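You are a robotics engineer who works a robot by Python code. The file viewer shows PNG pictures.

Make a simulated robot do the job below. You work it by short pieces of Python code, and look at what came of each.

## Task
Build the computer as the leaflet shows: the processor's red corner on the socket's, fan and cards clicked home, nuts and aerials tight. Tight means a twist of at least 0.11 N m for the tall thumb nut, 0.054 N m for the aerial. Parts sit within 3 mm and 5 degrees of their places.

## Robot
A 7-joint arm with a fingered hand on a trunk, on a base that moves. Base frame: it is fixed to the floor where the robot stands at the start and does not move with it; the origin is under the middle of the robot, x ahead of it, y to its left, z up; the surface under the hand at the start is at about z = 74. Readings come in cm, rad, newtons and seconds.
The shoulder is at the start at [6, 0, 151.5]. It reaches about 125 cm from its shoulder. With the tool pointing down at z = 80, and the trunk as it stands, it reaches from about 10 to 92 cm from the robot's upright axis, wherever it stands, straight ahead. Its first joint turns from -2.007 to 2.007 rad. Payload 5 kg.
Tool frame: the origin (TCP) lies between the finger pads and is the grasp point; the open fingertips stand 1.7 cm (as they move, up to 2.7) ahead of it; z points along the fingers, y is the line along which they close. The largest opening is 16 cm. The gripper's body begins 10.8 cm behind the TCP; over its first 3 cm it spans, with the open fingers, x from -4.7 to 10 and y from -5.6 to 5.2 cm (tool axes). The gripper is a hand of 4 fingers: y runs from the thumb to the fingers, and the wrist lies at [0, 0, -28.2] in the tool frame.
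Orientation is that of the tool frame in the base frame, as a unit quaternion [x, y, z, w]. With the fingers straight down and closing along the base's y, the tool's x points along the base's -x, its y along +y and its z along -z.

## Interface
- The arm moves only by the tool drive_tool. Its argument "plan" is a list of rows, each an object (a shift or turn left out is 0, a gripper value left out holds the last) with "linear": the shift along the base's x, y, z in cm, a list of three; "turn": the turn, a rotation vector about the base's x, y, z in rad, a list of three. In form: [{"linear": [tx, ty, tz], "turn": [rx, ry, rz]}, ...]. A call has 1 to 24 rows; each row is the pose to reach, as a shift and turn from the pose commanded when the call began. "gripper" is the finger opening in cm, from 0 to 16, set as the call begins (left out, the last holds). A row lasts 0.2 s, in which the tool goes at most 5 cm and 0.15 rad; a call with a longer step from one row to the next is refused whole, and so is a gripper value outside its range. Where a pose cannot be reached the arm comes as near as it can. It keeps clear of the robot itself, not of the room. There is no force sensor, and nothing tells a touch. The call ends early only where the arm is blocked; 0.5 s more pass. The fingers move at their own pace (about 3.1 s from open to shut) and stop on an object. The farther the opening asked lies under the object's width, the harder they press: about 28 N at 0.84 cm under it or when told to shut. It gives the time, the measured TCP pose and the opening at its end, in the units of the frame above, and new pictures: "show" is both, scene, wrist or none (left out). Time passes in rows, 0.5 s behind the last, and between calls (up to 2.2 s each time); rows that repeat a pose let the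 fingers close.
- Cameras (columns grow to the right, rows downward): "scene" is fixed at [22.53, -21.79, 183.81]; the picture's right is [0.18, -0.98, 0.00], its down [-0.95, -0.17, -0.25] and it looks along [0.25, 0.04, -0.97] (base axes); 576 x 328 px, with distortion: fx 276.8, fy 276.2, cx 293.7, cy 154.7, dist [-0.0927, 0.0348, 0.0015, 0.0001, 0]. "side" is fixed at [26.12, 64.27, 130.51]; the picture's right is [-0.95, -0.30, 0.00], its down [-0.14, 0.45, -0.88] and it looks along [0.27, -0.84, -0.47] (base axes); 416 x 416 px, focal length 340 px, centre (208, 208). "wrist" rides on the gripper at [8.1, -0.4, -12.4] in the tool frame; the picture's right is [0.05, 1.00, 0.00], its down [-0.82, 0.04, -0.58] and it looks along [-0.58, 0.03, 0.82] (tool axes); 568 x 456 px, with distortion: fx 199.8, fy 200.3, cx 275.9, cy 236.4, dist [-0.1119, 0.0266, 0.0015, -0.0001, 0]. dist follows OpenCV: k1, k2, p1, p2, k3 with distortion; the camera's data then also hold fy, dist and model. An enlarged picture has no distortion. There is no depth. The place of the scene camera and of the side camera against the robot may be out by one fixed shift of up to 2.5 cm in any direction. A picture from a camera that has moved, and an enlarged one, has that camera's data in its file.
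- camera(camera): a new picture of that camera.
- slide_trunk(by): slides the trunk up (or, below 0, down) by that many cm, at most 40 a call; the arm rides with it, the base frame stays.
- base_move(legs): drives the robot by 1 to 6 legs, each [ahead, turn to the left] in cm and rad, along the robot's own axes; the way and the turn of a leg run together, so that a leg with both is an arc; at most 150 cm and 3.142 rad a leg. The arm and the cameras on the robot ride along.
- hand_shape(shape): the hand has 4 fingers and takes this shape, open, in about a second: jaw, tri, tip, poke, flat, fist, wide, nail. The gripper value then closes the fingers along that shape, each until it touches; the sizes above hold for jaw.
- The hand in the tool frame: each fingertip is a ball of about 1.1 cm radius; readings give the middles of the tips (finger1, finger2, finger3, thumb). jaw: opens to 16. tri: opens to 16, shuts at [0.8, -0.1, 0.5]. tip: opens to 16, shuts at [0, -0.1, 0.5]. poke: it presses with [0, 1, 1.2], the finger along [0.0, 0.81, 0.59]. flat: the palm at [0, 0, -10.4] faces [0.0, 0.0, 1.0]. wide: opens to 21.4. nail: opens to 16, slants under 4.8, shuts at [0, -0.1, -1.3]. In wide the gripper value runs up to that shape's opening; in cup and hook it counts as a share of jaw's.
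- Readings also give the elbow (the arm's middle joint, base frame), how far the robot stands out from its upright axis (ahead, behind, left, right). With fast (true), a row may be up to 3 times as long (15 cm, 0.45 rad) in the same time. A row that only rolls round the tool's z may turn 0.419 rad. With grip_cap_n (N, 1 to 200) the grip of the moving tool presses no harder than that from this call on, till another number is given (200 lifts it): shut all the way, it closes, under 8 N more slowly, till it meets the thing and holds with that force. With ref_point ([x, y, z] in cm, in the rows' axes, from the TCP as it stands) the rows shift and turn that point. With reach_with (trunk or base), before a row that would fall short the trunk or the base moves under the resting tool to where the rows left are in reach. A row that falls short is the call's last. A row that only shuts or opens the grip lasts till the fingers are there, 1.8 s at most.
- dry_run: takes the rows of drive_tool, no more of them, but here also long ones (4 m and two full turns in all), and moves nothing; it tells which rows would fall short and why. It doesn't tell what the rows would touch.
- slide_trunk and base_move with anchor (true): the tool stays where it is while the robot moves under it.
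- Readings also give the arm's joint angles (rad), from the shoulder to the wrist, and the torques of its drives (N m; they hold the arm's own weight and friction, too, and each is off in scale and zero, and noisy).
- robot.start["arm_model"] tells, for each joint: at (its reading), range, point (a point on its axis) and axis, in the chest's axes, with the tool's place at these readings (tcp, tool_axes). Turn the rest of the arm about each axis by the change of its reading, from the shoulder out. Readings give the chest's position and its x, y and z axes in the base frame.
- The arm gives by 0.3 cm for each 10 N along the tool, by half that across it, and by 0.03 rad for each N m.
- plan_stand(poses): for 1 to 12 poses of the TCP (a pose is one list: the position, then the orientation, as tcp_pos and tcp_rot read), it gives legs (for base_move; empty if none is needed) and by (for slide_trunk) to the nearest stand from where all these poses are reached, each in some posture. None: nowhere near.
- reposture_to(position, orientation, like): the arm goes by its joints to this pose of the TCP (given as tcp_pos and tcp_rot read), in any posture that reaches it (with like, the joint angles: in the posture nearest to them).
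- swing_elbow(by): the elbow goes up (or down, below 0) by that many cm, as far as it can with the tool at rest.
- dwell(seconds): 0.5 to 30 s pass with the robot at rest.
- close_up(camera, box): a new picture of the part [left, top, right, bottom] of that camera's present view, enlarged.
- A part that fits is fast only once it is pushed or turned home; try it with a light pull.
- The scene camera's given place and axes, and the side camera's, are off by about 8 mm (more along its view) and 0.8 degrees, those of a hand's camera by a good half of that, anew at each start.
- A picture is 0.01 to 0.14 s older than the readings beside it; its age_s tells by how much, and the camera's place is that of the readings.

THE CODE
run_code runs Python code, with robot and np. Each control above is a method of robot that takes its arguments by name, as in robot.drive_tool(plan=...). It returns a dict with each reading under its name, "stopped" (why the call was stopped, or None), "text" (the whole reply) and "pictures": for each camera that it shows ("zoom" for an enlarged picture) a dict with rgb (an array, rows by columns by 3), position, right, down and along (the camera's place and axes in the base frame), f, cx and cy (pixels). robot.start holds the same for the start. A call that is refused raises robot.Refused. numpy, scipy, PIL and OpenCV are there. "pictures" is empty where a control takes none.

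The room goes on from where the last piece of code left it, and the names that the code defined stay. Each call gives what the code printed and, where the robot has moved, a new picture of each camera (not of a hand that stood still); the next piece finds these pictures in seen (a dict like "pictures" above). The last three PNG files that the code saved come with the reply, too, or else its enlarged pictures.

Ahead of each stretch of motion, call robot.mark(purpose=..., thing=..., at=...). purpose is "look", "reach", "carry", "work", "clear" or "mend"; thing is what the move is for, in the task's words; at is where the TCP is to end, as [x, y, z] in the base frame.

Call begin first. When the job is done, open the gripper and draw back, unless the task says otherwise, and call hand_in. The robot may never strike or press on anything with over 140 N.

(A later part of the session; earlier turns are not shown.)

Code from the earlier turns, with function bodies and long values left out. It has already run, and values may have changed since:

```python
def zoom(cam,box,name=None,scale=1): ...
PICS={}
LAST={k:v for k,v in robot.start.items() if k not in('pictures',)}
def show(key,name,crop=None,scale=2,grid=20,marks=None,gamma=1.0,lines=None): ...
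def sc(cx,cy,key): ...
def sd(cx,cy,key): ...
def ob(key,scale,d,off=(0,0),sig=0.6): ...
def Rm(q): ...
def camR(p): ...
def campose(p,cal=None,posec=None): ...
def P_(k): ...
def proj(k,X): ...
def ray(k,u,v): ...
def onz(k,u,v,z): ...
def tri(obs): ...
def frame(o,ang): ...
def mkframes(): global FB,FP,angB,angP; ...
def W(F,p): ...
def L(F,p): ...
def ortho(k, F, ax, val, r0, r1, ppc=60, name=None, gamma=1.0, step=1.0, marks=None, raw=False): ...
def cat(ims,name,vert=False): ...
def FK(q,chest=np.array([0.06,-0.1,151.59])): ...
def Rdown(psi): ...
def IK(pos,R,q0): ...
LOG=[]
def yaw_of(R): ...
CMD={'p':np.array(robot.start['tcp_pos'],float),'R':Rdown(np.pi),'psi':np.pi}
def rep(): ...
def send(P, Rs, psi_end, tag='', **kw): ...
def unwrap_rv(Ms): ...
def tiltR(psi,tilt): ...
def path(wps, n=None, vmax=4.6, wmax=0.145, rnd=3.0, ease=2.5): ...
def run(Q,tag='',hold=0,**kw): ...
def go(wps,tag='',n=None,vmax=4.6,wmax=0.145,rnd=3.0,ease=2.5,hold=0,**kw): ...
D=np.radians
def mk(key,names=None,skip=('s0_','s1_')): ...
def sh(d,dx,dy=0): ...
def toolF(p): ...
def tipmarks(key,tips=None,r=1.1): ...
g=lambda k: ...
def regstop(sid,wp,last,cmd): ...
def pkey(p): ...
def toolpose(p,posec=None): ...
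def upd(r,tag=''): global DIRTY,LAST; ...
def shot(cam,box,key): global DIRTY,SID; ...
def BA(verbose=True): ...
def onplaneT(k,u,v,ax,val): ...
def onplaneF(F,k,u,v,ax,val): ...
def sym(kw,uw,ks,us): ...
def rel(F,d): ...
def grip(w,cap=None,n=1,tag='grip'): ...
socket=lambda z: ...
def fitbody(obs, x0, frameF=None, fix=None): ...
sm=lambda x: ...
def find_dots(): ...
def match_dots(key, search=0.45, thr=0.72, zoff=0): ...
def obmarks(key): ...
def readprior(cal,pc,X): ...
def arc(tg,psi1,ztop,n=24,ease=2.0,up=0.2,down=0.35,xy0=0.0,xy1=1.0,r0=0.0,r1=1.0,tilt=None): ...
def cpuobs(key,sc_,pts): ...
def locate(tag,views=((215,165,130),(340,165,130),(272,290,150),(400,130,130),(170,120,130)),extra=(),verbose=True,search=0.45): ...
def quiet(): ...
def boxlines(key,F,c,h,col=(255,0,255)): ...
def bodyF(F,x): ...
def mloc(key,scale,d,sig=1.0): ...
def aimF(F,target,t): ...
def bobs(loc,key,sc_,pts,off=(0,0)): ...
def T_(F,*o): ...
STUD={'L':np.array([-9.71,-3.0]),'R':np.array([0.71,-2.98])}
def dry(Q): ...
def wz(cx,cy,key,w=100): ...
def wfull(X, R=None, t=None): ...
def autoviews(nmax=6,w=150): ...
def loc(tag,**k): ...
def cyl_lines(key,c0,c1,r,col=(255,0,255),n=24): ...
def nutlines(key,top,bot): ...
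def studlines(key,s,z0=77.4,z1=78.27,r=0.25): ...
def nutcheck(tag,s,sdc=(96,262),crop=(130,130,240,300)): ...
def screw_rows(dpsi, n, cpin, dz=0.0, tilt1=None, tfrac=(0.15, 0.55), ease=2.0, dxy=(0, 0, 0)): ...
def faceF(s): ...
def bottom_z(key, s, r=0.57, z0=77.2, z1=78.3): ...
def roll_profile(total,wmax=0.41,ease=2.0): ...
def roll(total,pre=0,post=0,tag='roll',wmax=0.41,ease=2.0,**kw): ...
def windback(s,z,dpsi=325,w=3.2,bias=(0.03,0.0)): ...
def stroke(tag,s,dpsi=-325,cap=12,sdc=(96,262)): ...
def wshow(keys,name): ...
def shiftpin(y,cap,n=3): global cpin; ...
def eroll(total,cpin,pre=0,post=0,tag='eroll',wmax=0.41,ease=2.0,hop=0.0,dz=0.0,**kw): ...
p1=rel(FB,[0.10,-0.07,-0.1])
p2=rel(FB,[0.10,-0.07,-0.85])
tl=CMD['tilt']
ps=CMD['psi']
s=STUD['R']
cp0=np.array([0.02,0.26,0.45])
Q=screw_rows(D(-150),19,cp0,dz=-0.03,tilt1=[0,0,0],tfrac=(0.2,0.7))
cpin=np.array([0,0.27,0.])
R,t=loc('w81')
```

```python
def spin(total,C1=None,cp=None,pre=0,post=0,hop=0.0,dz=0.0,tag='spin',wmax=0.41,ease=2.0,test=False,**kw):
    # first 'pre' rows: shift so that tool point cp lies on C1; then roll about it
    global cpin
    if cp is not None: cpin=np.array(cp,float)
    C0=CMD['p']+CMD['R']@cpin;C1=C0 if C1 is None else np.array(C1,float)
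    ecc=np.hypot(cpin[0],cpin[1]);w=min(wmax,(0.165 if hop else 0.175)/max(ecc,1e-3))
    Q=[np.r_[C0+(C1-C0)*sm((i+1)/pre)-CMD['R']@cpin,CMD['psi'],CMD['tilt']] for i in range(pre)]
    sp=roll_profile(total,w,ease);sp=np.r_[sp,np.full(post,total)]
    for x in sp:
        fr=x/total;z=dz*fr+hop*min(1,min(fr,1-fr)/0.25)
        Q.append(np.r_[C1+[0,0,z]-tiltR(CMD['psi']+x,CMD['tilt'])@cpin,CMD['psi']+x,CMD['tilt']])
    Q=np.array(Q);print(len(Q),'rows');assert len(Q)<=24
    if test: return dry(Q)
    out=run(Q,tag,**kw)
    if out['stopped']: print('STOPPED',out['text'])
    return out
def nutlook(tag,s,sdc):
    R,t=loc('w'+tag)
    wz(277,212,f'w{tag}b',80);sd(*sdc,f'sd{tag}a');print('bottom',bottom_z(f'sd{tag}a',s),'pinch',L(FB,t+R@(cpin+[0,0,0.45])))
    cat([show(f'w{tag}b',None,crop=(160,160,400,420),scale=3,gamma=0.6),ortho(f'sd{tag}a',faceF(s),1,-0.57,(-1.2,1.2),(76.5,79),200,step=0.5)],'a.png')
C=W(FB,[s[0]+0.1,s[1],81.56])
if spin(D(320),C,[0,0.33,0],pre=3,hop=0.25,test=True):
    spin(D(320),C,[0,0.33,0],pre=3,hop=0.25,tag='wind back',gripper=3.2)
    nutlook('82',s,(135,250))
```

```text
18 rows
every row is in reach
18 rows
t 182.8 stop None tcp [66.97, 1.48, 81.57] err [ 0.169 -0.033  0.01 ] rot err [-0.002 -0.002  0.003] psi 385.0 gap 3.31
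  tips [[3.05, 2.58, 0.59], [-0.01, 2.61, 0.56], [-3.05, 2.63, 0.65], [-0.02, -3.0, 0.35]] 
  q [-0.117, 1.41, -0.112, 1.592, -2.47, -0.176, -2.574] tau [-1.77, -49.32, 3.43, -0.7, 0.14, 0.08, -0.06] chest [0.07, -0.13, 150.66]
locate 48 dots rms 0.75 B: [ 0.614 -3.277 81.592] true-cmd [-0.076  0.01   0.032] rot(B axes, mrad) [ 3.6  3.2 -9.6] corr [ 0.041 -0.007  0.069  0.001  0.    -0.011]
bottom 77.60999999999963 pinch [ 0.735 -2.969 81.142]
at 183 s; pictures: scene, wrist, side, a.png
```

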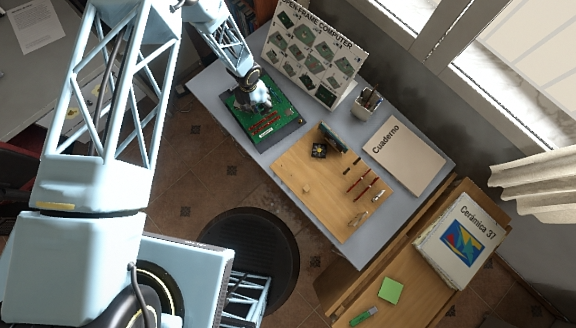

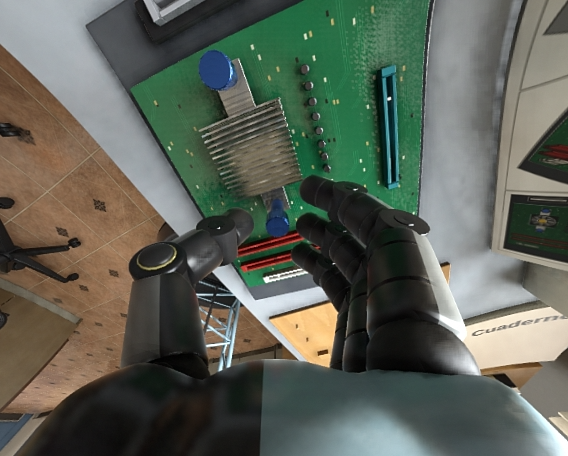

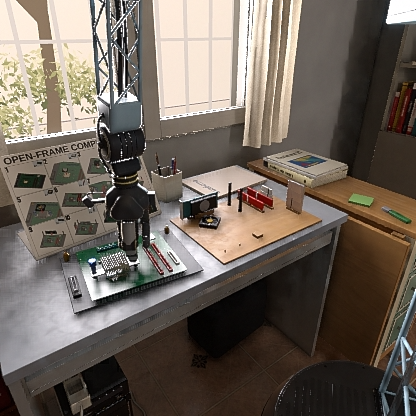

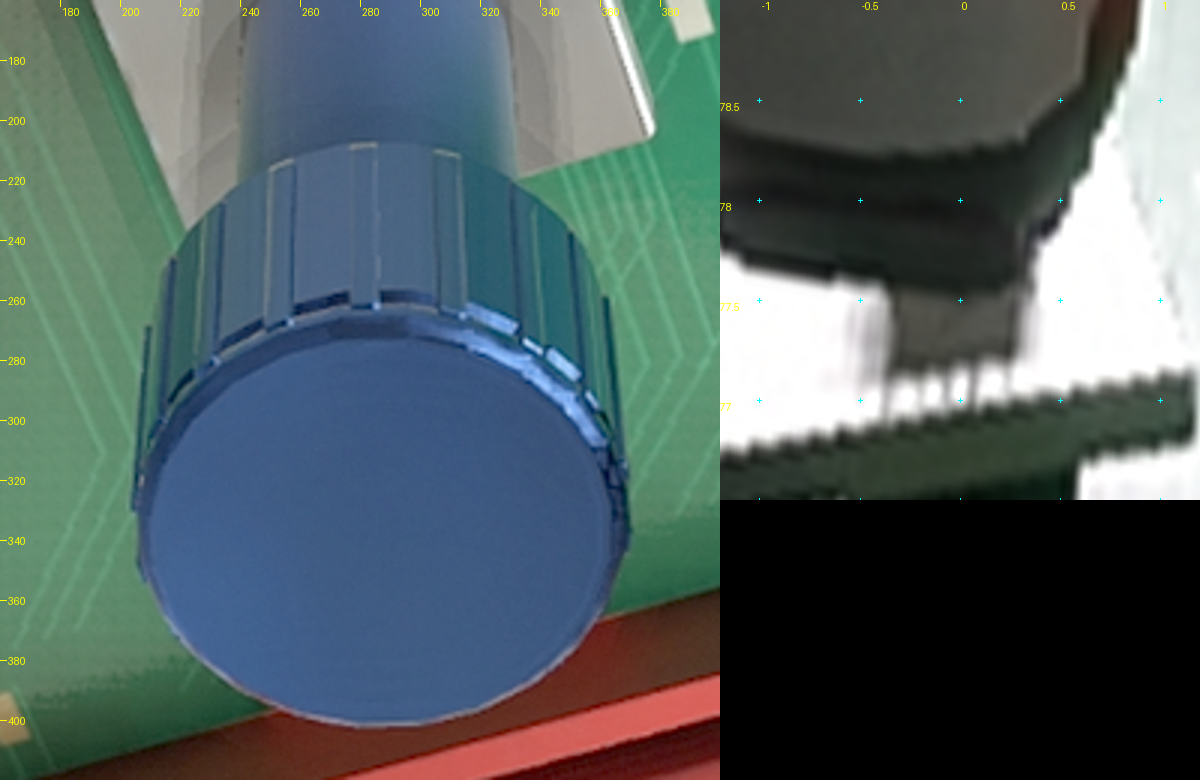

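```python
if spin(D(-340),pre=4,dz=-0.02,test=True):
    spin(D(-340),pre=4,dz=-0.02,tag='stroke2',gripper=0,grip_cap_n=12)
    nutlook('83',s,(135,250))
```

```text
20 rows
every row is in reach
20 rows
t 188.8 stop None tcp [66.76, 1.58, 81.42] err [ 0.053  0.133 -0.12 ] rot err [-0.005 -0.002 -0.008] psi 45.0 gap 0.54
  tips [[2.98, 0.4, 0.38], [0.09, 2.13, 0.65], [-2.98, -0.05, 0.4], [0.0, -1.48, 0.3]] 
  q [-0.482, 1.539, -0.559, 1.592, -1.595, -0.557, 2.857] tau [1.06, -47.29, -6.0, 2.09, 0.27, 0.86, -0.07] chest [0.02, 0.05, 150.81]
locate 37 dots rms 0.51 B: [ 0.703 -3.481 81.502] true-cmd [-0.1   -0.171 -0.038] rot(B axes, mrad) [ 3.4  0.2 -1.8] corr [ 0.072  0.156  0.027  0.    -0.002  0.008]
bottom 77.59999999999964 pinch [ 0.711 -3.15  81.053]
at 189 s; pictures: scene, wrist, side, a.png
```

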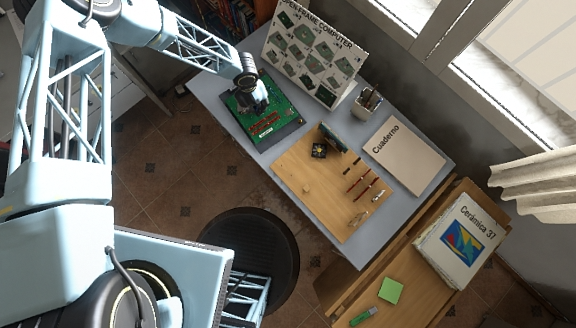

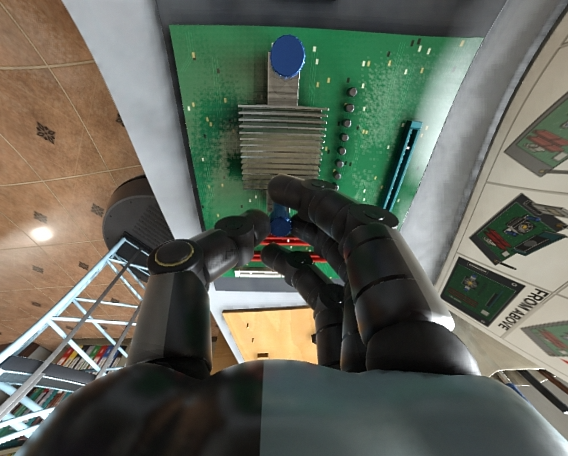

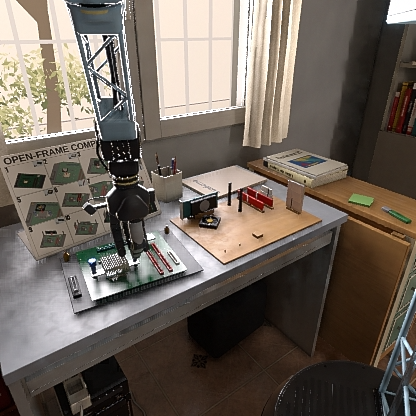

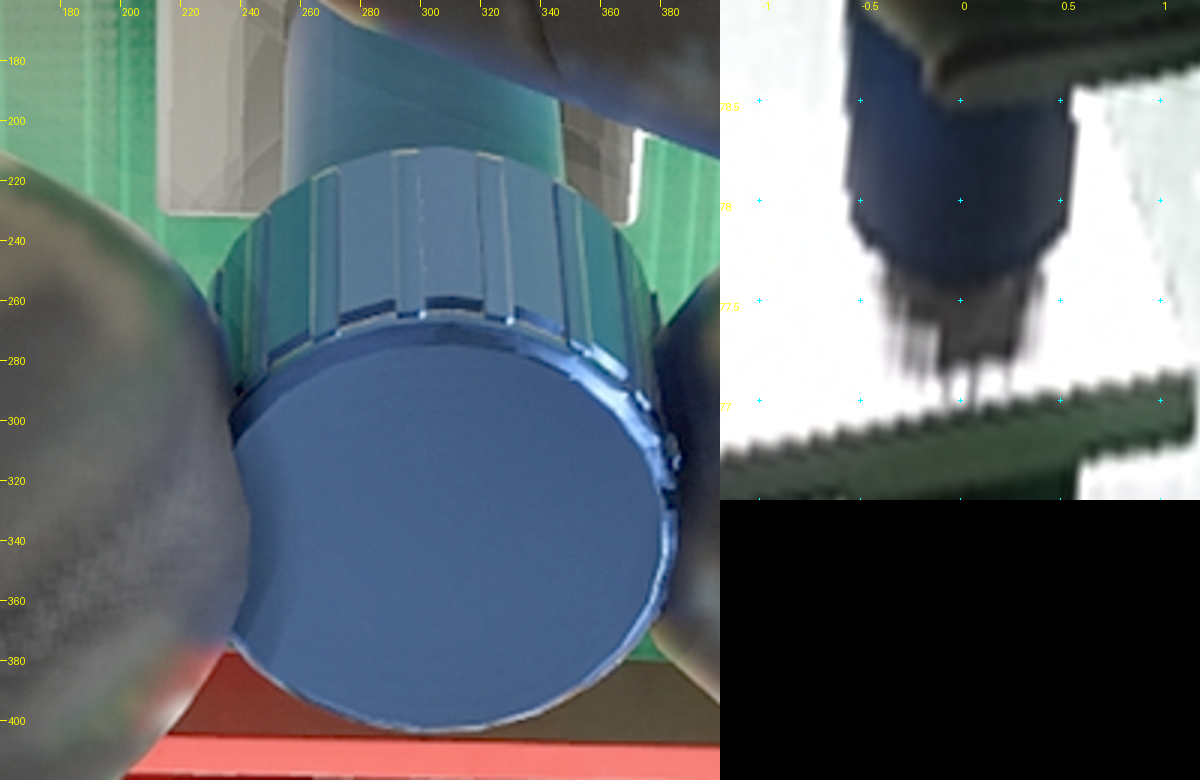

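```python
C=W(FB,[s[0]+0.08,s[1]+0.0,81.55])
spin(D(340),C,[0,0.42,0],pre=3,hop=0.25,tag='wind back',gripper=3.3)
R,t=loc('w84');print('pinch',L(FB,t+R@(cpin+[0,0,0.45])))
assert LAST['stopped'] is None and np.hypot(*(L(FB,t+R@cpin)[:2]-s))<0.2
spin(D(-340),pre=4,dz=-0.01,tag='stroke3',gripper=0,grip_cap_n=12)
nutlook('85',s,(135,250))
```

```text
20 rows
t 194.7 stop None tcp [66.85, 1.71, 81.61] err [0.073 0.101 0.06 ] rot err [-0.002 -0.002  0.003] psi 385.0 gap 3.23
  tips [[3.01, 2.64, 0.66], [-0.07, 2.68, 0.67], [-2.98, 2.64, 0.71], [-0.02, -2.91, 0.33]] 
  q [-0.101, 1.414, -0.089, 1.587, -2.581, -0.164, -2.478] tau [-1.81, -49.7, 1.89, -1.19, -0.01, 0.07, -0.08] chest [-0.08, 0.07, 151.08]
locate 46 dots rms 0.66 B: [ 0.497 -3.416 81.627] true-cmd [-0.141 -0.045  0.077] rot(B axes, mrad) [4.2 2.8 5.3] corr [ 0.041 -0.078 -0.025 -0.    -0.001  0.004]
pinch [ 0.646 -3.022 81.178]
20 rows
t 200.7 stop None tcp [66.68, 1.78, 81.6] err [0.023 0.255 0.06 ] rot err [ 0.001 -0.002 -0.008] psi 45.0 gap 0.44
  tips [[2.97, 0.43, 0.41], [0.01, 2.23, 0.59], [-3.04, 0.19, 0.35], [-0.01, -1.3, 0.39]] 
  q [-0.483, 1.539, -0.559, 1.593, -1.593, -0.559, 2.854] tau [1.01, -48.25, -7.75, 1.6, 0.13, 0.97, -0.25] chest [-0.04, 0.05, 150.89]
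locate 38 dots rms 0.56 B: [ 0.624 -3.673 81.548] true-cmd [-0.156 -0.273  0.008] rot(B axes, mrad) [ 0.7  0.6 -5.7] corr [ 0.113  0.081 -0.079  0.    -0.     0.003]
bottom 77.52499999999971 pinch [ 0.636 -3.253 81.098]
at 201 s; pictures: scene, wrist, side, a.png
```

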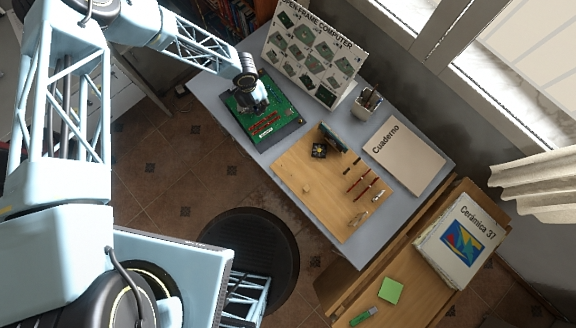

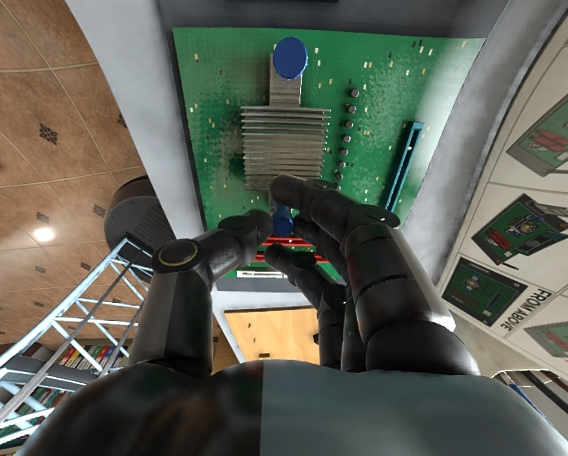

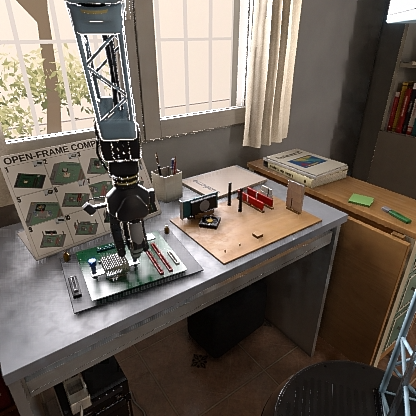

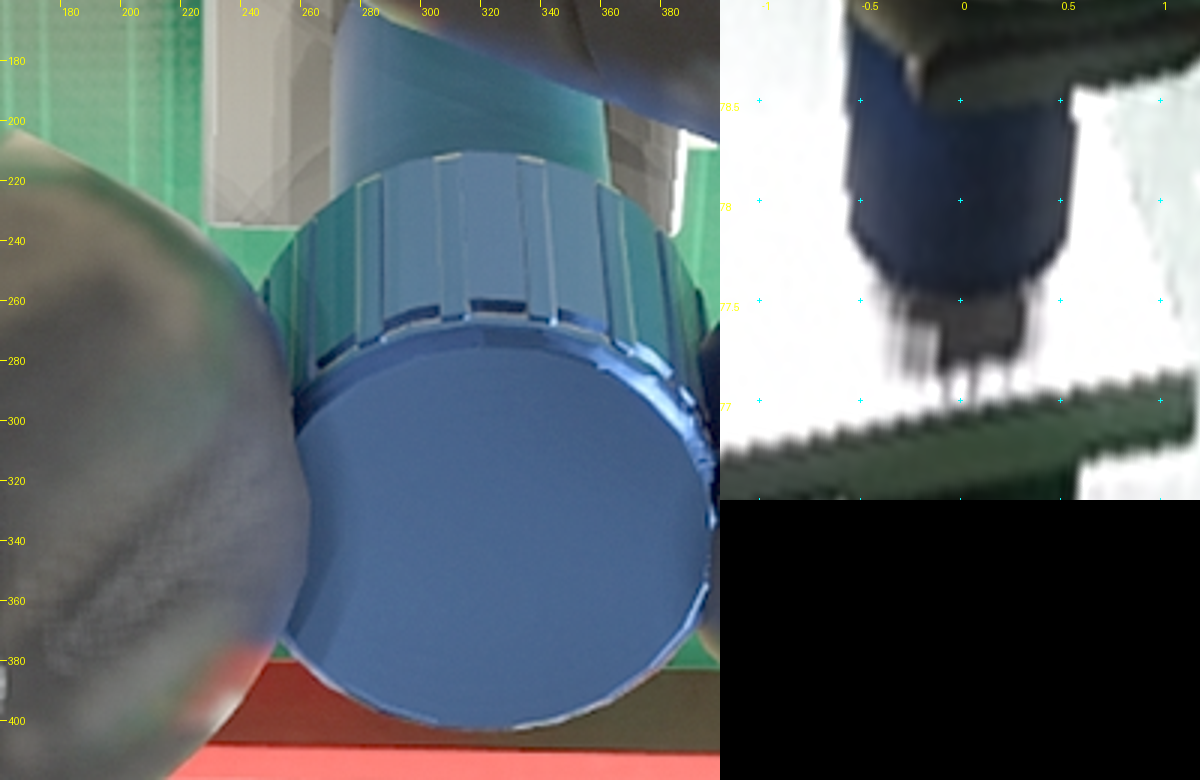

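```python
C=W(FB,[s[0]+0.12,s[1]+0.05,81.52])
spin(D(340),C,[0,0.42,0],pre=3,hop=0.25,tag='wind back',gripper=3.3)
R,t=loc('w86');print('pinch',L(FB,t+R@(cpin+[0,0,0.45])))
assert LAST['stopped'] is None and np.hypot(*(L(FB,t+R@cpin)[:2]-s))<0.2
spin(D(-340),pre=4,dz=0,tag='stroke4',gripper=0,grip_cap_n=12)
nutlook('87',s,(135,250))
```

```text
20 rows
t 206.6 stop None tcp [66.97, 1.62, 81.58] err [0.185 0.074 0.06 ] rot err [-0.002 -0.002 -0.001] psi 385.0 gap 3.42
  tips [[3.06, 2.62, 0.55], [-0.04, 2.68, 0.66], [-2.95, 2.73, 0.55], [0.01, -2.97, 0.45]] 
  q [-0.084, 1.417, -0.072, 1.583, -2.677, -0.157, -2.393] tau [-1.11, -49.9, 3.99, 0.2, -0.01, 0.14, -0.21] chest [-0.11, -0.04, 151.09]
locate 50 dots rms 0.77 B: [ 0.606 -3.375 81.692] true-cmd [-0.071 -0.053  0.172] rot(B axes, mrad) [2.7 1.1 1. ] corr [ 0.261  0.031 -0.    -0.001 -0.002  0.002]
pinch [ 0.758 -2.982 81.243]
20 rows
t 212.8 stop None tcp [66.6, 1.66, 81.35] err [-0.066  0.198 -0.17 ] rot err [ 0.003  0.003 -0.008] psi 45.0 gap 0.42
  tips [[3.03, 0.09, 0.42], [0.01, 2.21, 0.64], [-3.04, 0.38, 0.43], [0.02, -1.43, 0.27]] 
  q [-0.48, 1.546, -0.559, 1.585, -1.6, -0.564, 2.862] tau [0.14, -46.48, -7.54, 1.48, 0.23, 1.03, -0.26] chest [-0.01, -0.0, 151.1]
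locate 38 dots rms 0.73 B: [ 0.722 -3.559 81.484] true-cmd [-0.099 -0.209 -0.036] rot(B axes, mrad) [-3.3  0.3  1. ] corr [ 0.036  0.013 -0.046 -0.     0.     0.011]
bottom 77.44999999999978 pinch [ 0.731 -3.141 81.032]
at 213 s; pictures: scene, wrist, side, a.png
```

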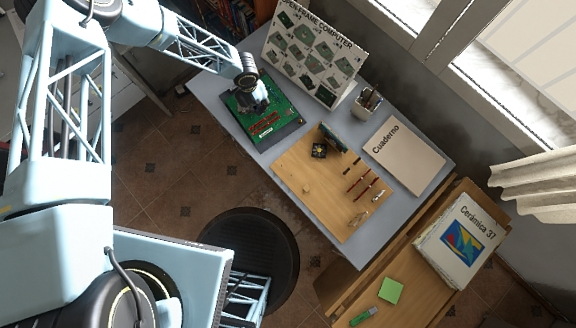

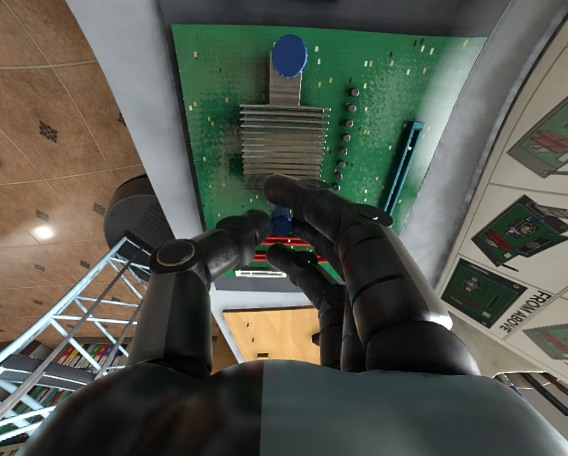

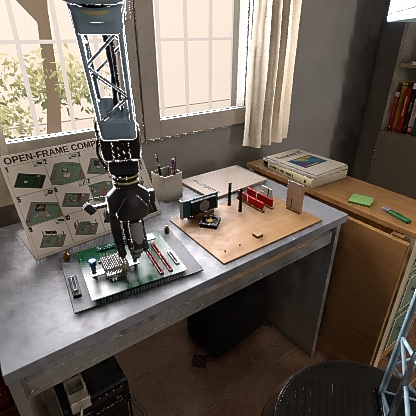

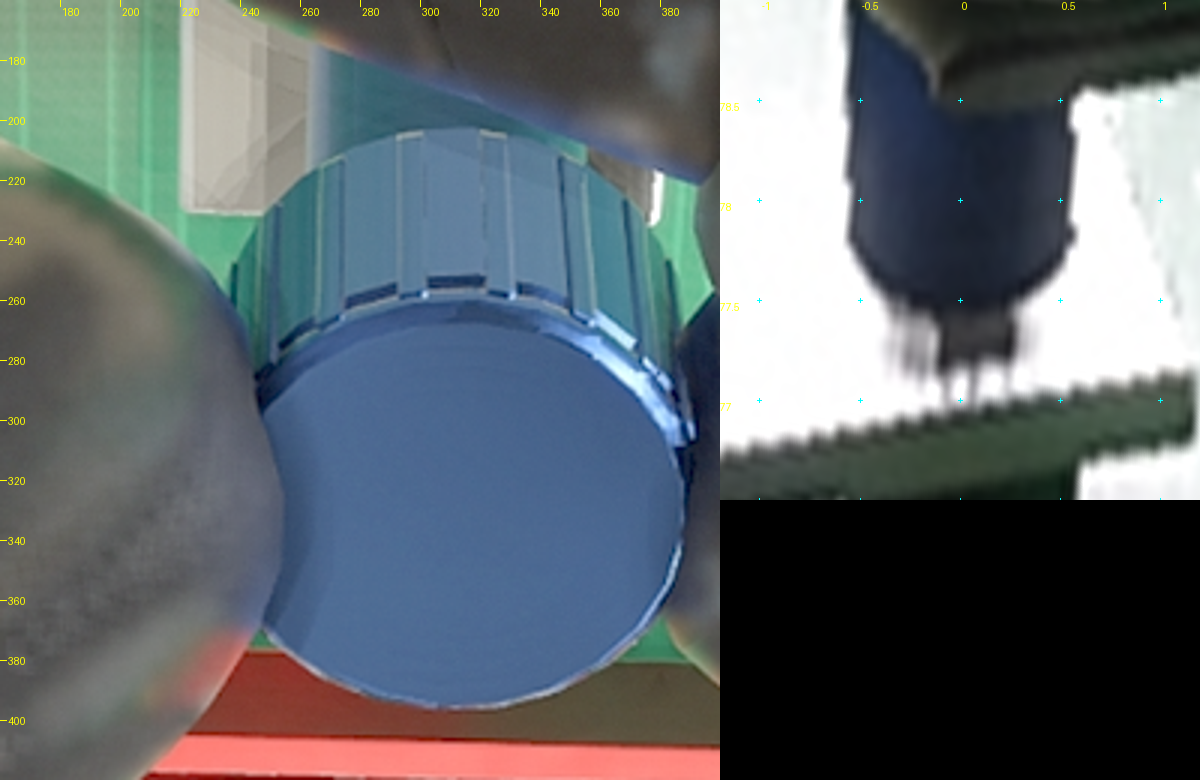

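```python
C=W(FB,[s[0]+0.10,s[1]+0.05,81.50])
spin(D(340),C,[0,0.42,0],pre=3,hop=0.25,tag='wind back',gripper=3.4)
R,t=loc('w88');print('pinch',L(FB,t+R@(cpin+[0,0,0.45])))
assert LAST['stopped'] is None and np.hypot(*(L(FB,t+R@cpin)[:2]-s))<0.2
cpin=np.array([0,0.68,0.]);p0=CMD['p'].copy();p1=C-CMD['R']@cpin
run(np.array([np.r_[p0+(p1-p0)*f,CMD['psi'],0,0,0] for f in(0,0.2,0.7,1,1)]),'grip',gripper=0,grip_cap_n=20)
wz(277,212,'w88p',80)
spin(D(-290),tag='tighten')
nutlook('89',s,(135,250))
wshow(['w88p','w89b'],'b.png')
```

```text
20 rows
t 218.6 stop None tcp [66.79, 1.47, 81.55] err [-0.009 -0.09   0.05 ] rot err [ 0.007 -0.003  0.003] psi 385.0 gap 3.36
  tips [[2.93, 2.8, 0.68], [-0.02, 2.78, 0.63], [-3.05, 2.82, 0.54], [-0.03, -2.96, 0.37]] 
  q [-0.052, 1.415, -0.035, 1.583, -2.869, -0.147, -2.232] tau [-1.27, -48.71, 5.73, -0.02, 0.08, 0.05, 0.2] chest [0.06, -0.17, 151.16]
locate 55 dots rms 0.80 B: [ 0.596 -3.323 81.529] true-cmd [-0.061 -0.002  0.029] rot(B axes, mrad) [0.7 5.6 2.4] corr [ 0.151  0.004 -0.003 -0.002 -0.001 -0.   ]
pinch [ 0.746 -2.931 81.079]
t 220.8 stop None tcp [66.86, 1.91, 81.4] err [ 0.171  0.114 -0.1  ] rot err [ 0.004 -0.001 -0.003] psi 385.0 gap 0.79
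  tips [[3.09, 1.1, 0.27], [0.01, 2.31, 0.76], [-2.93, 0.04, 0.34], [-0.05, -1.13, 0.35]] 
  q [-0.077, 1.41, -0.056, 1.592, -2.74, -0.148, -2.335] tau [-1.11, -48.93, 3.35, 0.1, -0.05, 0.25, -0.11] chest [0.06, -0.05, 150.77]
21 rows
t 225.4 stop None tcp [66.36, 1.46, 81.47] err [ 0.061  0.34  -0.03 ] rot err [ 0.006 -0.003 -0.001] psi 95.0 gap 0.28
  tips [[3.05, 0.91, 0.36], [0.01, 2.41, 0.8], [-3.01, -0.14, 0.27], [-0.01, -1.01, 0.42]] 
  q [-0.463, 1.531, -0.538, 1.602, -1.587, -0.541, 1.946] tau [2.16, -45.06, -6.45, 2.67, 0.1, 1.06, 0.06] chest [-0.11, 0.05, 150.82]
locate 41 dots rms 0.81 B: [ 1.178 -3.657 81.544] true-cmd [-0.143 -0.278  0.044] rot(B axes, mrad) [-1.9  5.3  9.7] corr [ 0.091  0.085 -0.061 -0.002  0.001  0.013]
bottom 77.41499999999981 pinch [ 0.66  -3.214 81.095]
at 225 s; pictures: scene, wrist, side, a.png, b.png
```

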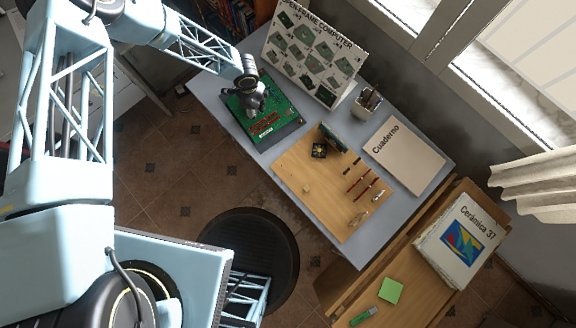

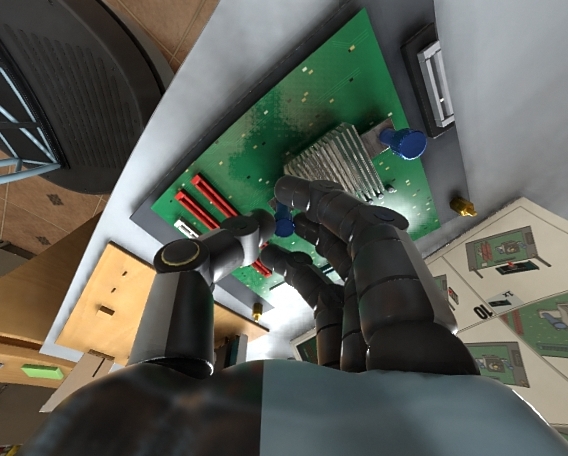

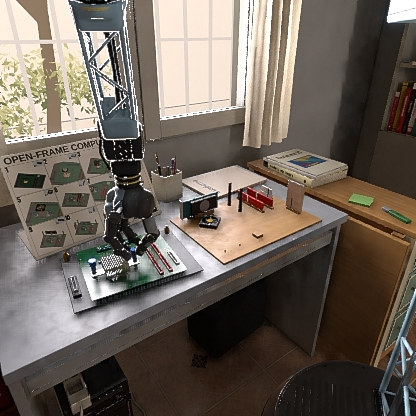

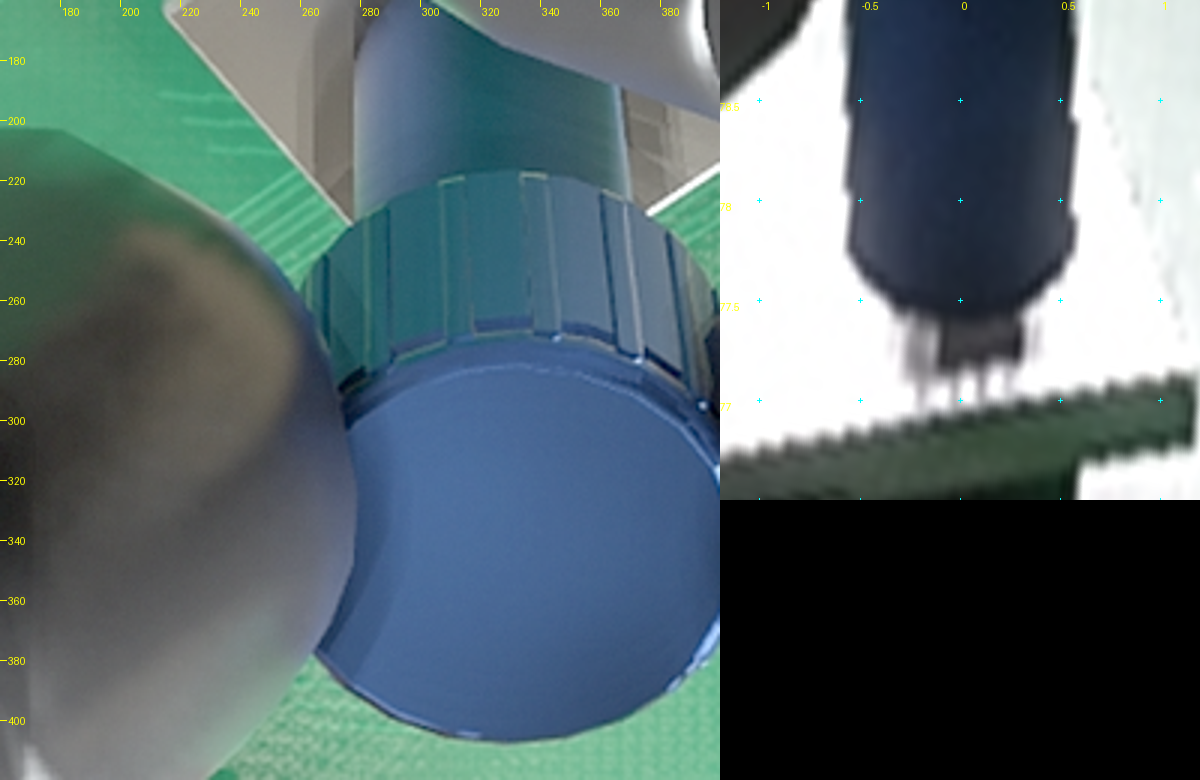

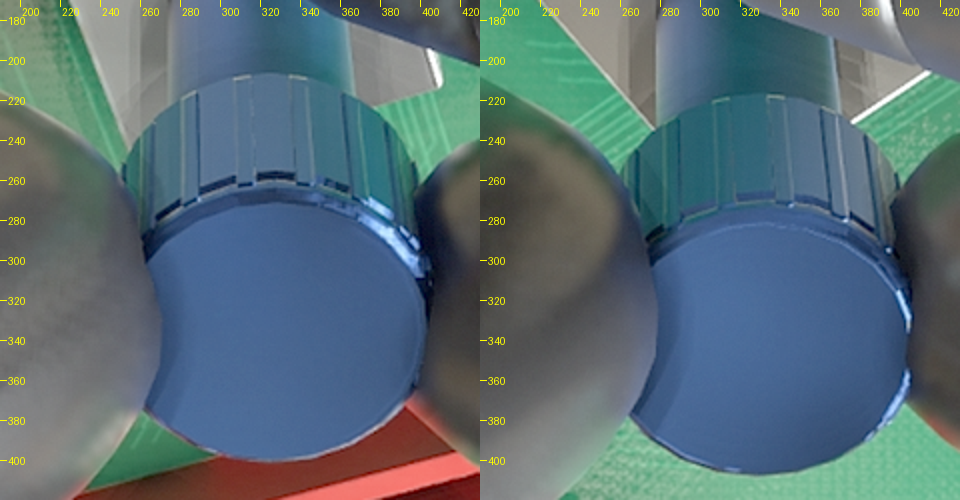

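```python
spin(D(-50),tag='tighten',wmax=0.2)
nutlook('90',s,(135,250))
wshow(['w88p','w89b','w90b'],'b.png')
```

```text
6 rows
t 226.9 stop None tcp [66.35, 1.43, 81.51] err [-0.146 -0.23   0.01 ] rot err [-0.004 -0.002 -0.004] psi 45.0 gap 0.08
  tips [[2.91, 0.77, 0.24], [-0.01, 2.15, 0.68], [-3.07, -0.24, 0.32], [-0.01, -1.01, 0.42]] 
  q [-0.478, 1.538, -0.552, 1.6, -1.593, -0.548, 2.841] tau [-4.51, -51.78, -3.49, -5.5, 1.46, 0.06, -0.3] chest [-0.1, -0.04, 150.79]
locate 39 dots rms 0.89 B: [ 1.163 -3.69  81.553] true-cmd [ 0.369 -0.08   0.053] rot(B axes, mrad) [ 1.1 -2.9  7.5] corr [ 0.161  0.102 -0.087  0.001 -0.001  0.012]
bottom 77.41499999999981 pinch [ 1.175 -3.009 81.104]
at 227 s; pictures: scene, wrist, side, a.png, b.png
```

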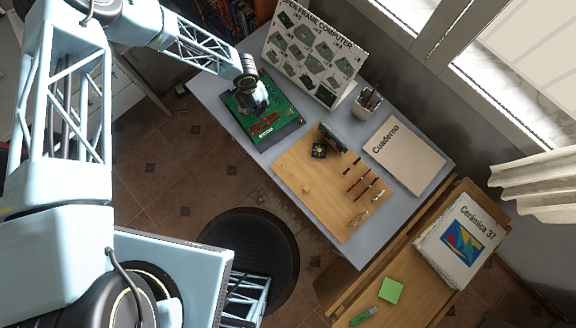

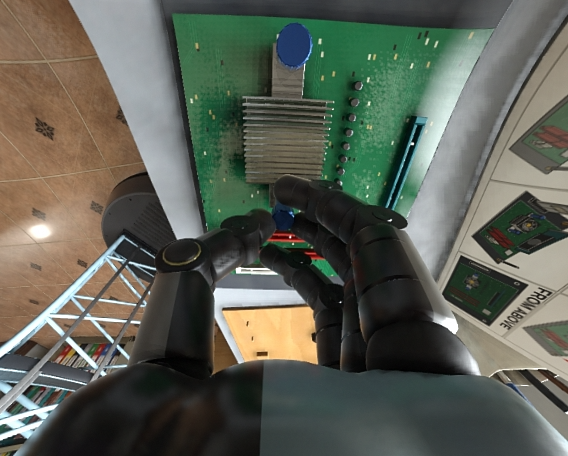

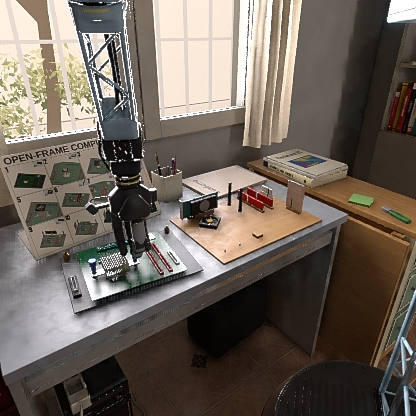

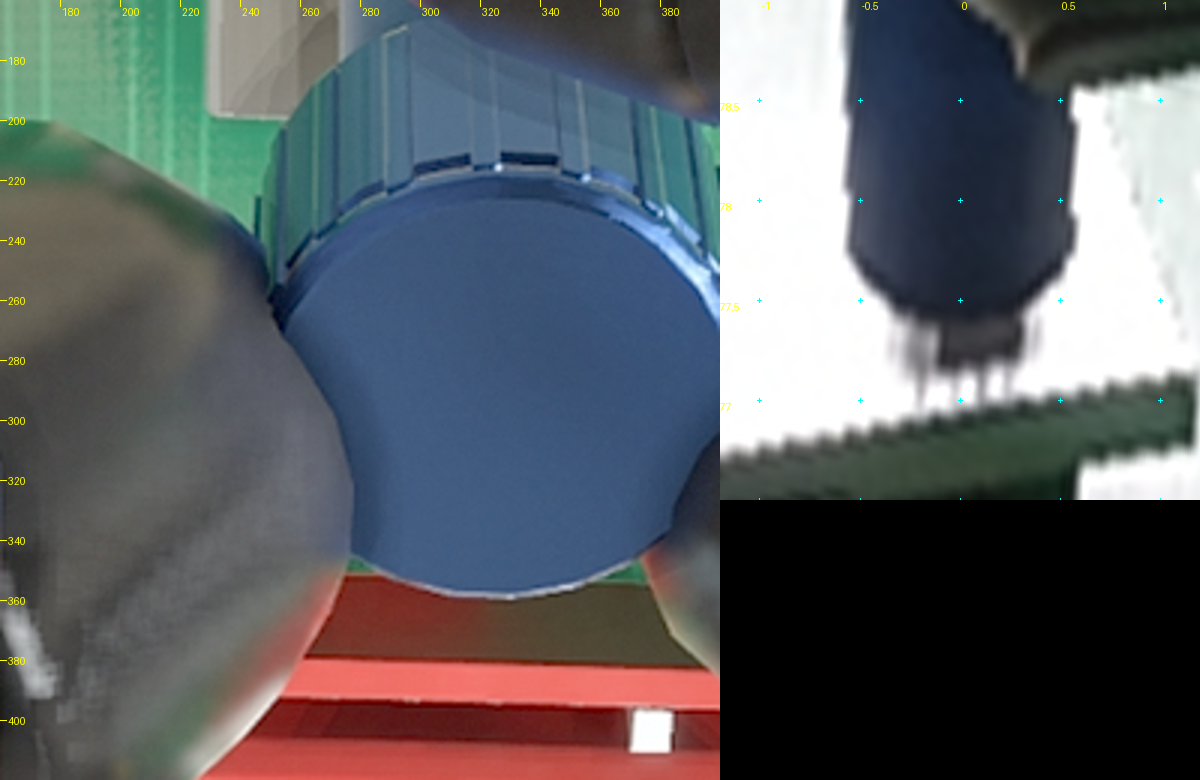

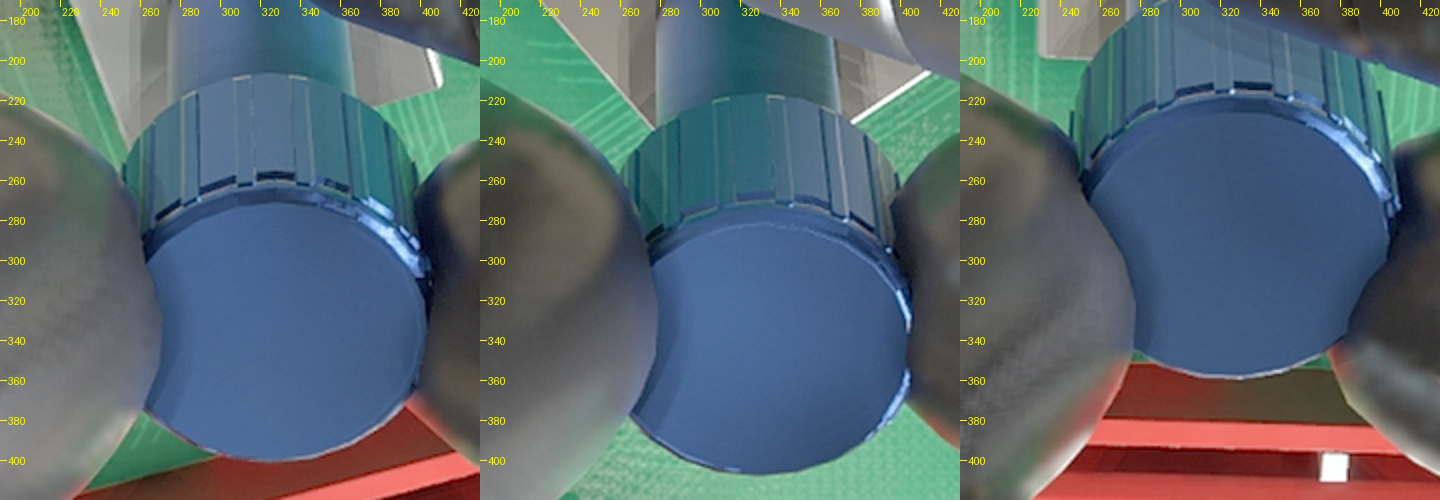

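```python
print([k for k in PICS.keys() if not k.startswith('w') or len(k)<6][:400])
cat([show('w15a',None,scale=1.5,gamma=0.6),show('w16a',None,scale=1.5,gamma=0.6)],'a.png')
uv=proj('sd90a',W(FP,[-11.69,4.43,75.5]));print(uv)
print(PICS['sd90a']['box'])
sd(210,218,'sd91f');sc(319,150,'sc91f')
cat([show('sd91f',None,scale=2,gamma=0.7),show('sc91f',None,scale=1.6,gamma=0.7)],'b.png')
```

```text
['sc0a', 'sc0b', 'sc0c', 'sc0d', 'sc0e', 'sc0f', 'sd0a', 'sd0b', 'sd0c', 'sd0d', 'sd0e', 'sd0f', 'sd0g', 'sd0h', 'w0a', 'w0b', 'w0c', 'sc0h', 'sd0i', 'scL', 'sdL', 't1', 't2', 'w1a', 'w1b', 'w1c', 'w1d', 'w1e', 'sd1a', 'sc1a', 'w1t', 'w1f', 'w2t', 'w2f', 'sd2a', 'w2b', 'w3a', 'sd3a', 'w3w', 'w4a', 'sd4a', 'w5a', 'sd5a', 'sd5b', 't3', 'w6a', 'w6b', 'w6c', 'w6d', 'w6e', 'w6f', 'w6g', 'sc6c', 'sd6c', 'w7a', 'w8a', 'sd8a', 'w9a', 'sd9a', 'w10a', 'sd10a', 'w11a', 'sd11a', 'w11_0', 'w11_1', 'w11_2', 'w11_3', 'w11_4', 'w12_0', 'w12_1', 'w12_2', 'w12_3', 'w12_4', 'w12a', 'sd12a', 'w13_0', 'w13_1', 'w13_2', 'w13_3', 'w13_4', 'w13a', 'sd13a', 'sd14a', 'w15a', 'sd15a', 'w16a', 'sd16a', 'w17_0', 'w17_1', 'w17_2', 'w17_3', 'w17_4', 'w17a', 'w17b', 'sd17a', 'w18_0', 'w18_1', 'w18_2', 'w18_3', 'w18_4', 'w18b', 'sd18a', 'w19_0', 'w19_1', 'w19_2', 'w19_3', 'w19_4', 'w19a', 'sd19a', 'w20a', 'sd20a', 'sd20b', 'w21a', 'sd21a', 'w22a', 'sd22a', 'w22w', 'w22_0', 'w22_1', 'w22_2', 'w22_3', 'w22_4', 'sc22a', 'w22b', 'w23_0', 'w23_1', 'w23_2', 'w23_3', 'w23_4', 'w23b', 'sd23a', 'w24_0', 'w24_1', 'w24_2', 'w24_3', 'w24_4', 'w24b', 'sd24a', 'w25_0', 'w25_1', 'w25_2', 'w25_3', 'w25_4', 'w25b', 'sd25a', 'w26_0', 'w26_1', 'w26_2', 'w26_3', 'w26b', 'sd26a', 'w27_0', 'w27_1', 'w27_2', 'w27_3', 'w28_0', 'w28_1', 'w28_2', 'w28_3', 'w28b', 'sd28a', 'w29_0', 'w29_1', 'w29_2', 'w29b', 'sd29a', 'w30b', 'w31p', 'w31b',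 'sd31a', 'w32p', 'w32b', 'sd32a', 'w33p', 'w33b', 'sd33a', 'w34a', 'w34b', 'sd34a', 'w35b', 'sd35a', 'w36a', 'w36b', 'w36c', 'sd36a', 'w37a', 'sd37a', 'w38a', 'w38b', 'w39_0', 'w39_1', 'w39_2', 'w39_3', 'w39_4', 'w39b', 'sd39a', 'w40_0', 'w40_1', 'w40_2', 'w40_3', 'w40_4', 'w40b', 'sd40a', 'w80_0', 'w80_1', 'w80_2', 'w80_3', 'w80_4', 'w80b', 'sd80a', 'w81_0', 'w81_1', 'w81_2', 'w81_3', 'w81_4', 'w81b', 'sd81a', 'w82_0', 'w82_1', 'w82_2', 'w82_3', 'w82_4', 'w82b', 'sd82a', 'w83_0', 'w83_1', 'w83_2', 'w83_3', 'w83_4', 'w83b', 'sd83a', 'w84_0', 'w84_1', 'w84_2', 'w84_3', 'w84_4', 'w85_0', 'w85_1', 'w85_2', 'w85_3', 'w85_4', 'w85b', 'sd85a', 'w86_0', 'w86_1', 'w86_2', 'w86_3', 'w86_4', 'w87_0', 'w87_1', 'w87_2', 'w87_3', 'w87_4', 'w87b', 'sd87a', 'w88_0', 'w88_1', 'w88_2', 'w88_3', 'w88_4', 'w88_5', 'w88p', 'w89_0', 'w89_1', 'w89_2', 'w89_3', 'w89_4', 'w89b', 'sd89a', 'w90_0', 'w90_1', 'w90_2', 'w90_3', 'w90_4', 'w90b', 'sd90a']
[660.306  42.231]
[100.5, 215.5, 169.5, 284.5]
at 227 s; pictures: a.png, b.png
```

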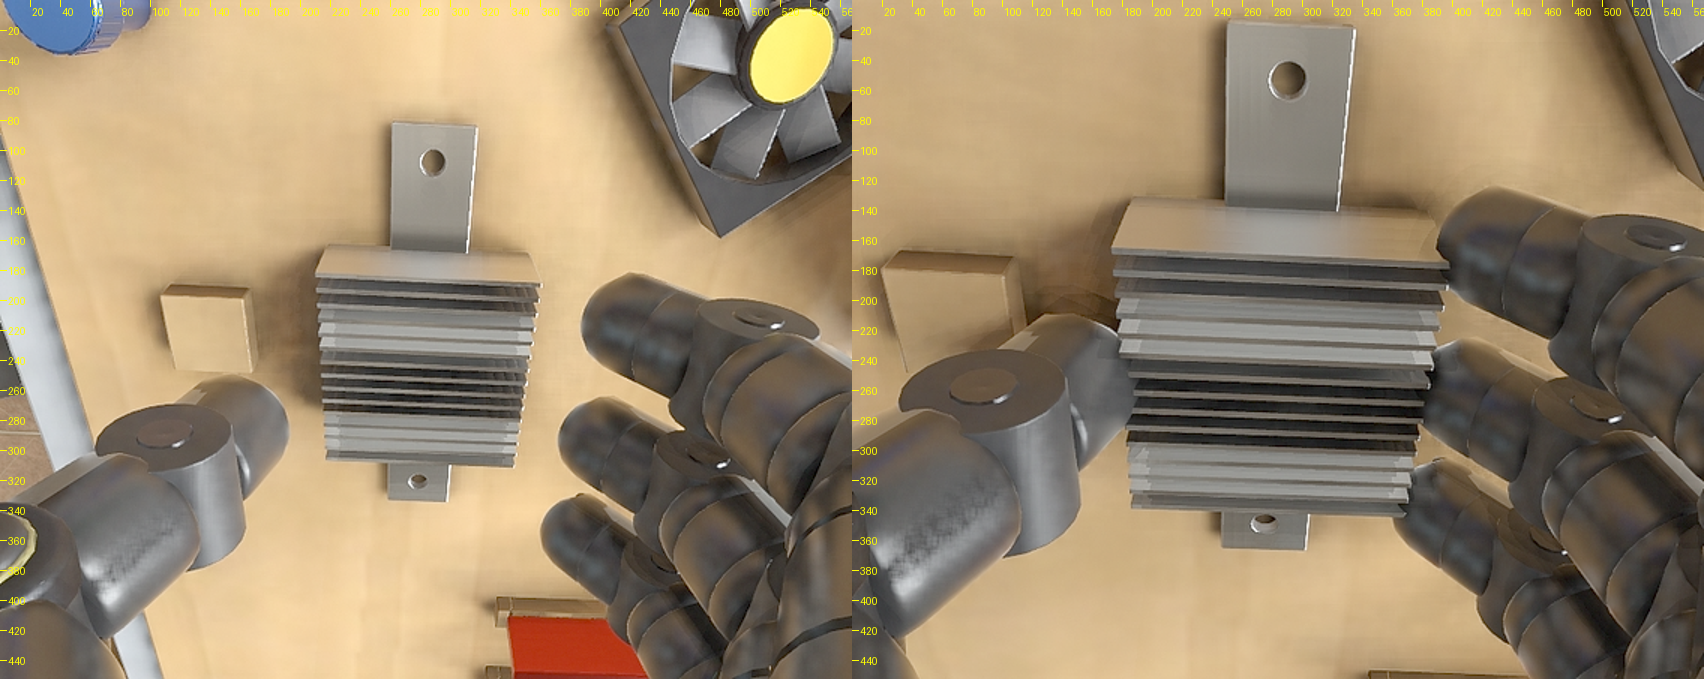

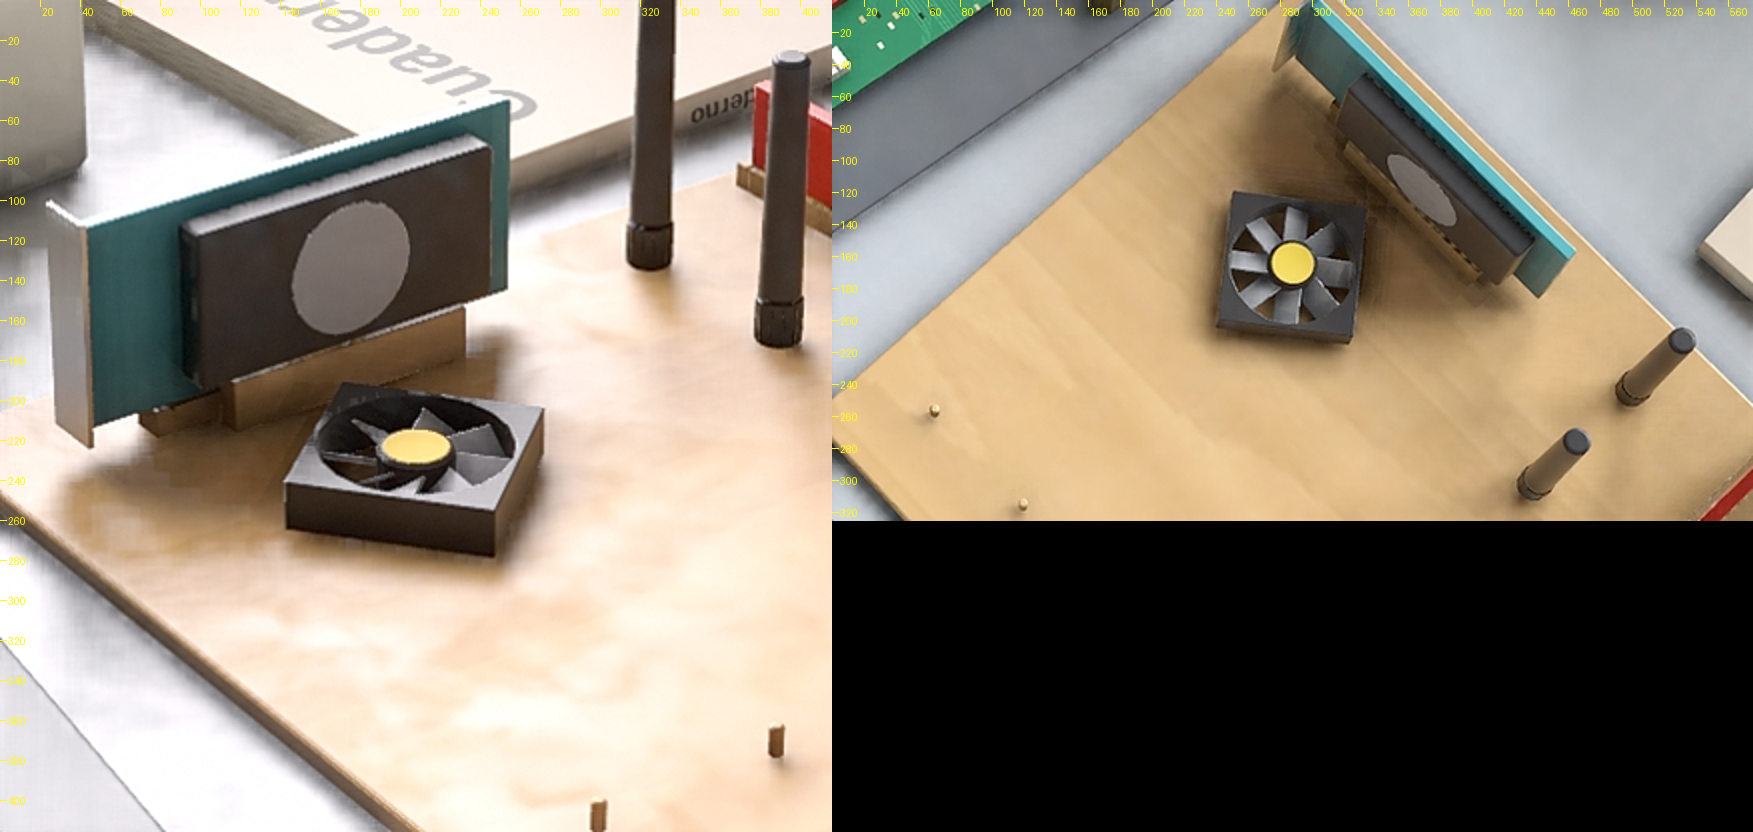

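```python
cat([show(k,None,scale=1.5,gamma=0.6) for k in ['sd15a','sd16a','sd17a']],'a.png')
for k in ['sd15a','sd16a','sd17a','w15a','w16a']: print(k,PICS[k]['box'],PICS[k]['stop'])
for x in (1.0,1.3,1.6):
    print(x,'thumb DIP',onplaneT('w15a',110,289,0,x),'f1 DIP',onplaneT('w15a',507,213,0,3+x-0.2))
shot('side',[70,140,190,260],'sd91h');shot('wrist',[100,150,460,439],'w91h')
cat([show('sd91h',None,scale=2,gamma=0.5),show('w91h',None,scale=1.8,gamma=0.5)],'b.png')
```

```text
sd15a [208.5, 165.5, 277.5, 234.5] 15
sd16a [208.5, 180.5, 277.5, 249.5] 16
sd17a [81.5, 227.5, 150.5, 296.5] 17
w15a [155.0, 103.66197183098592, 395.0, 296.3380281690141] 15
w16a [175.0, 134.71830985915494, 375.0, 295.28169014084506] 16
1.0 thumb DIP [ 1.    -5.294 -1.456] f1 DIP [ 3.8    6.346 -0.822]
1.3 thumb DIP [ 1.3   -5.089 -1.915] f1 DIP [ 4.1    5.909 -1.606]
1.6 thumb DIP [ 1.6   -4.884 -2.374] f1 DIP [ 4.4    5.471 -2.39 ]
at 227 s; pictures: a.png, b.png
```

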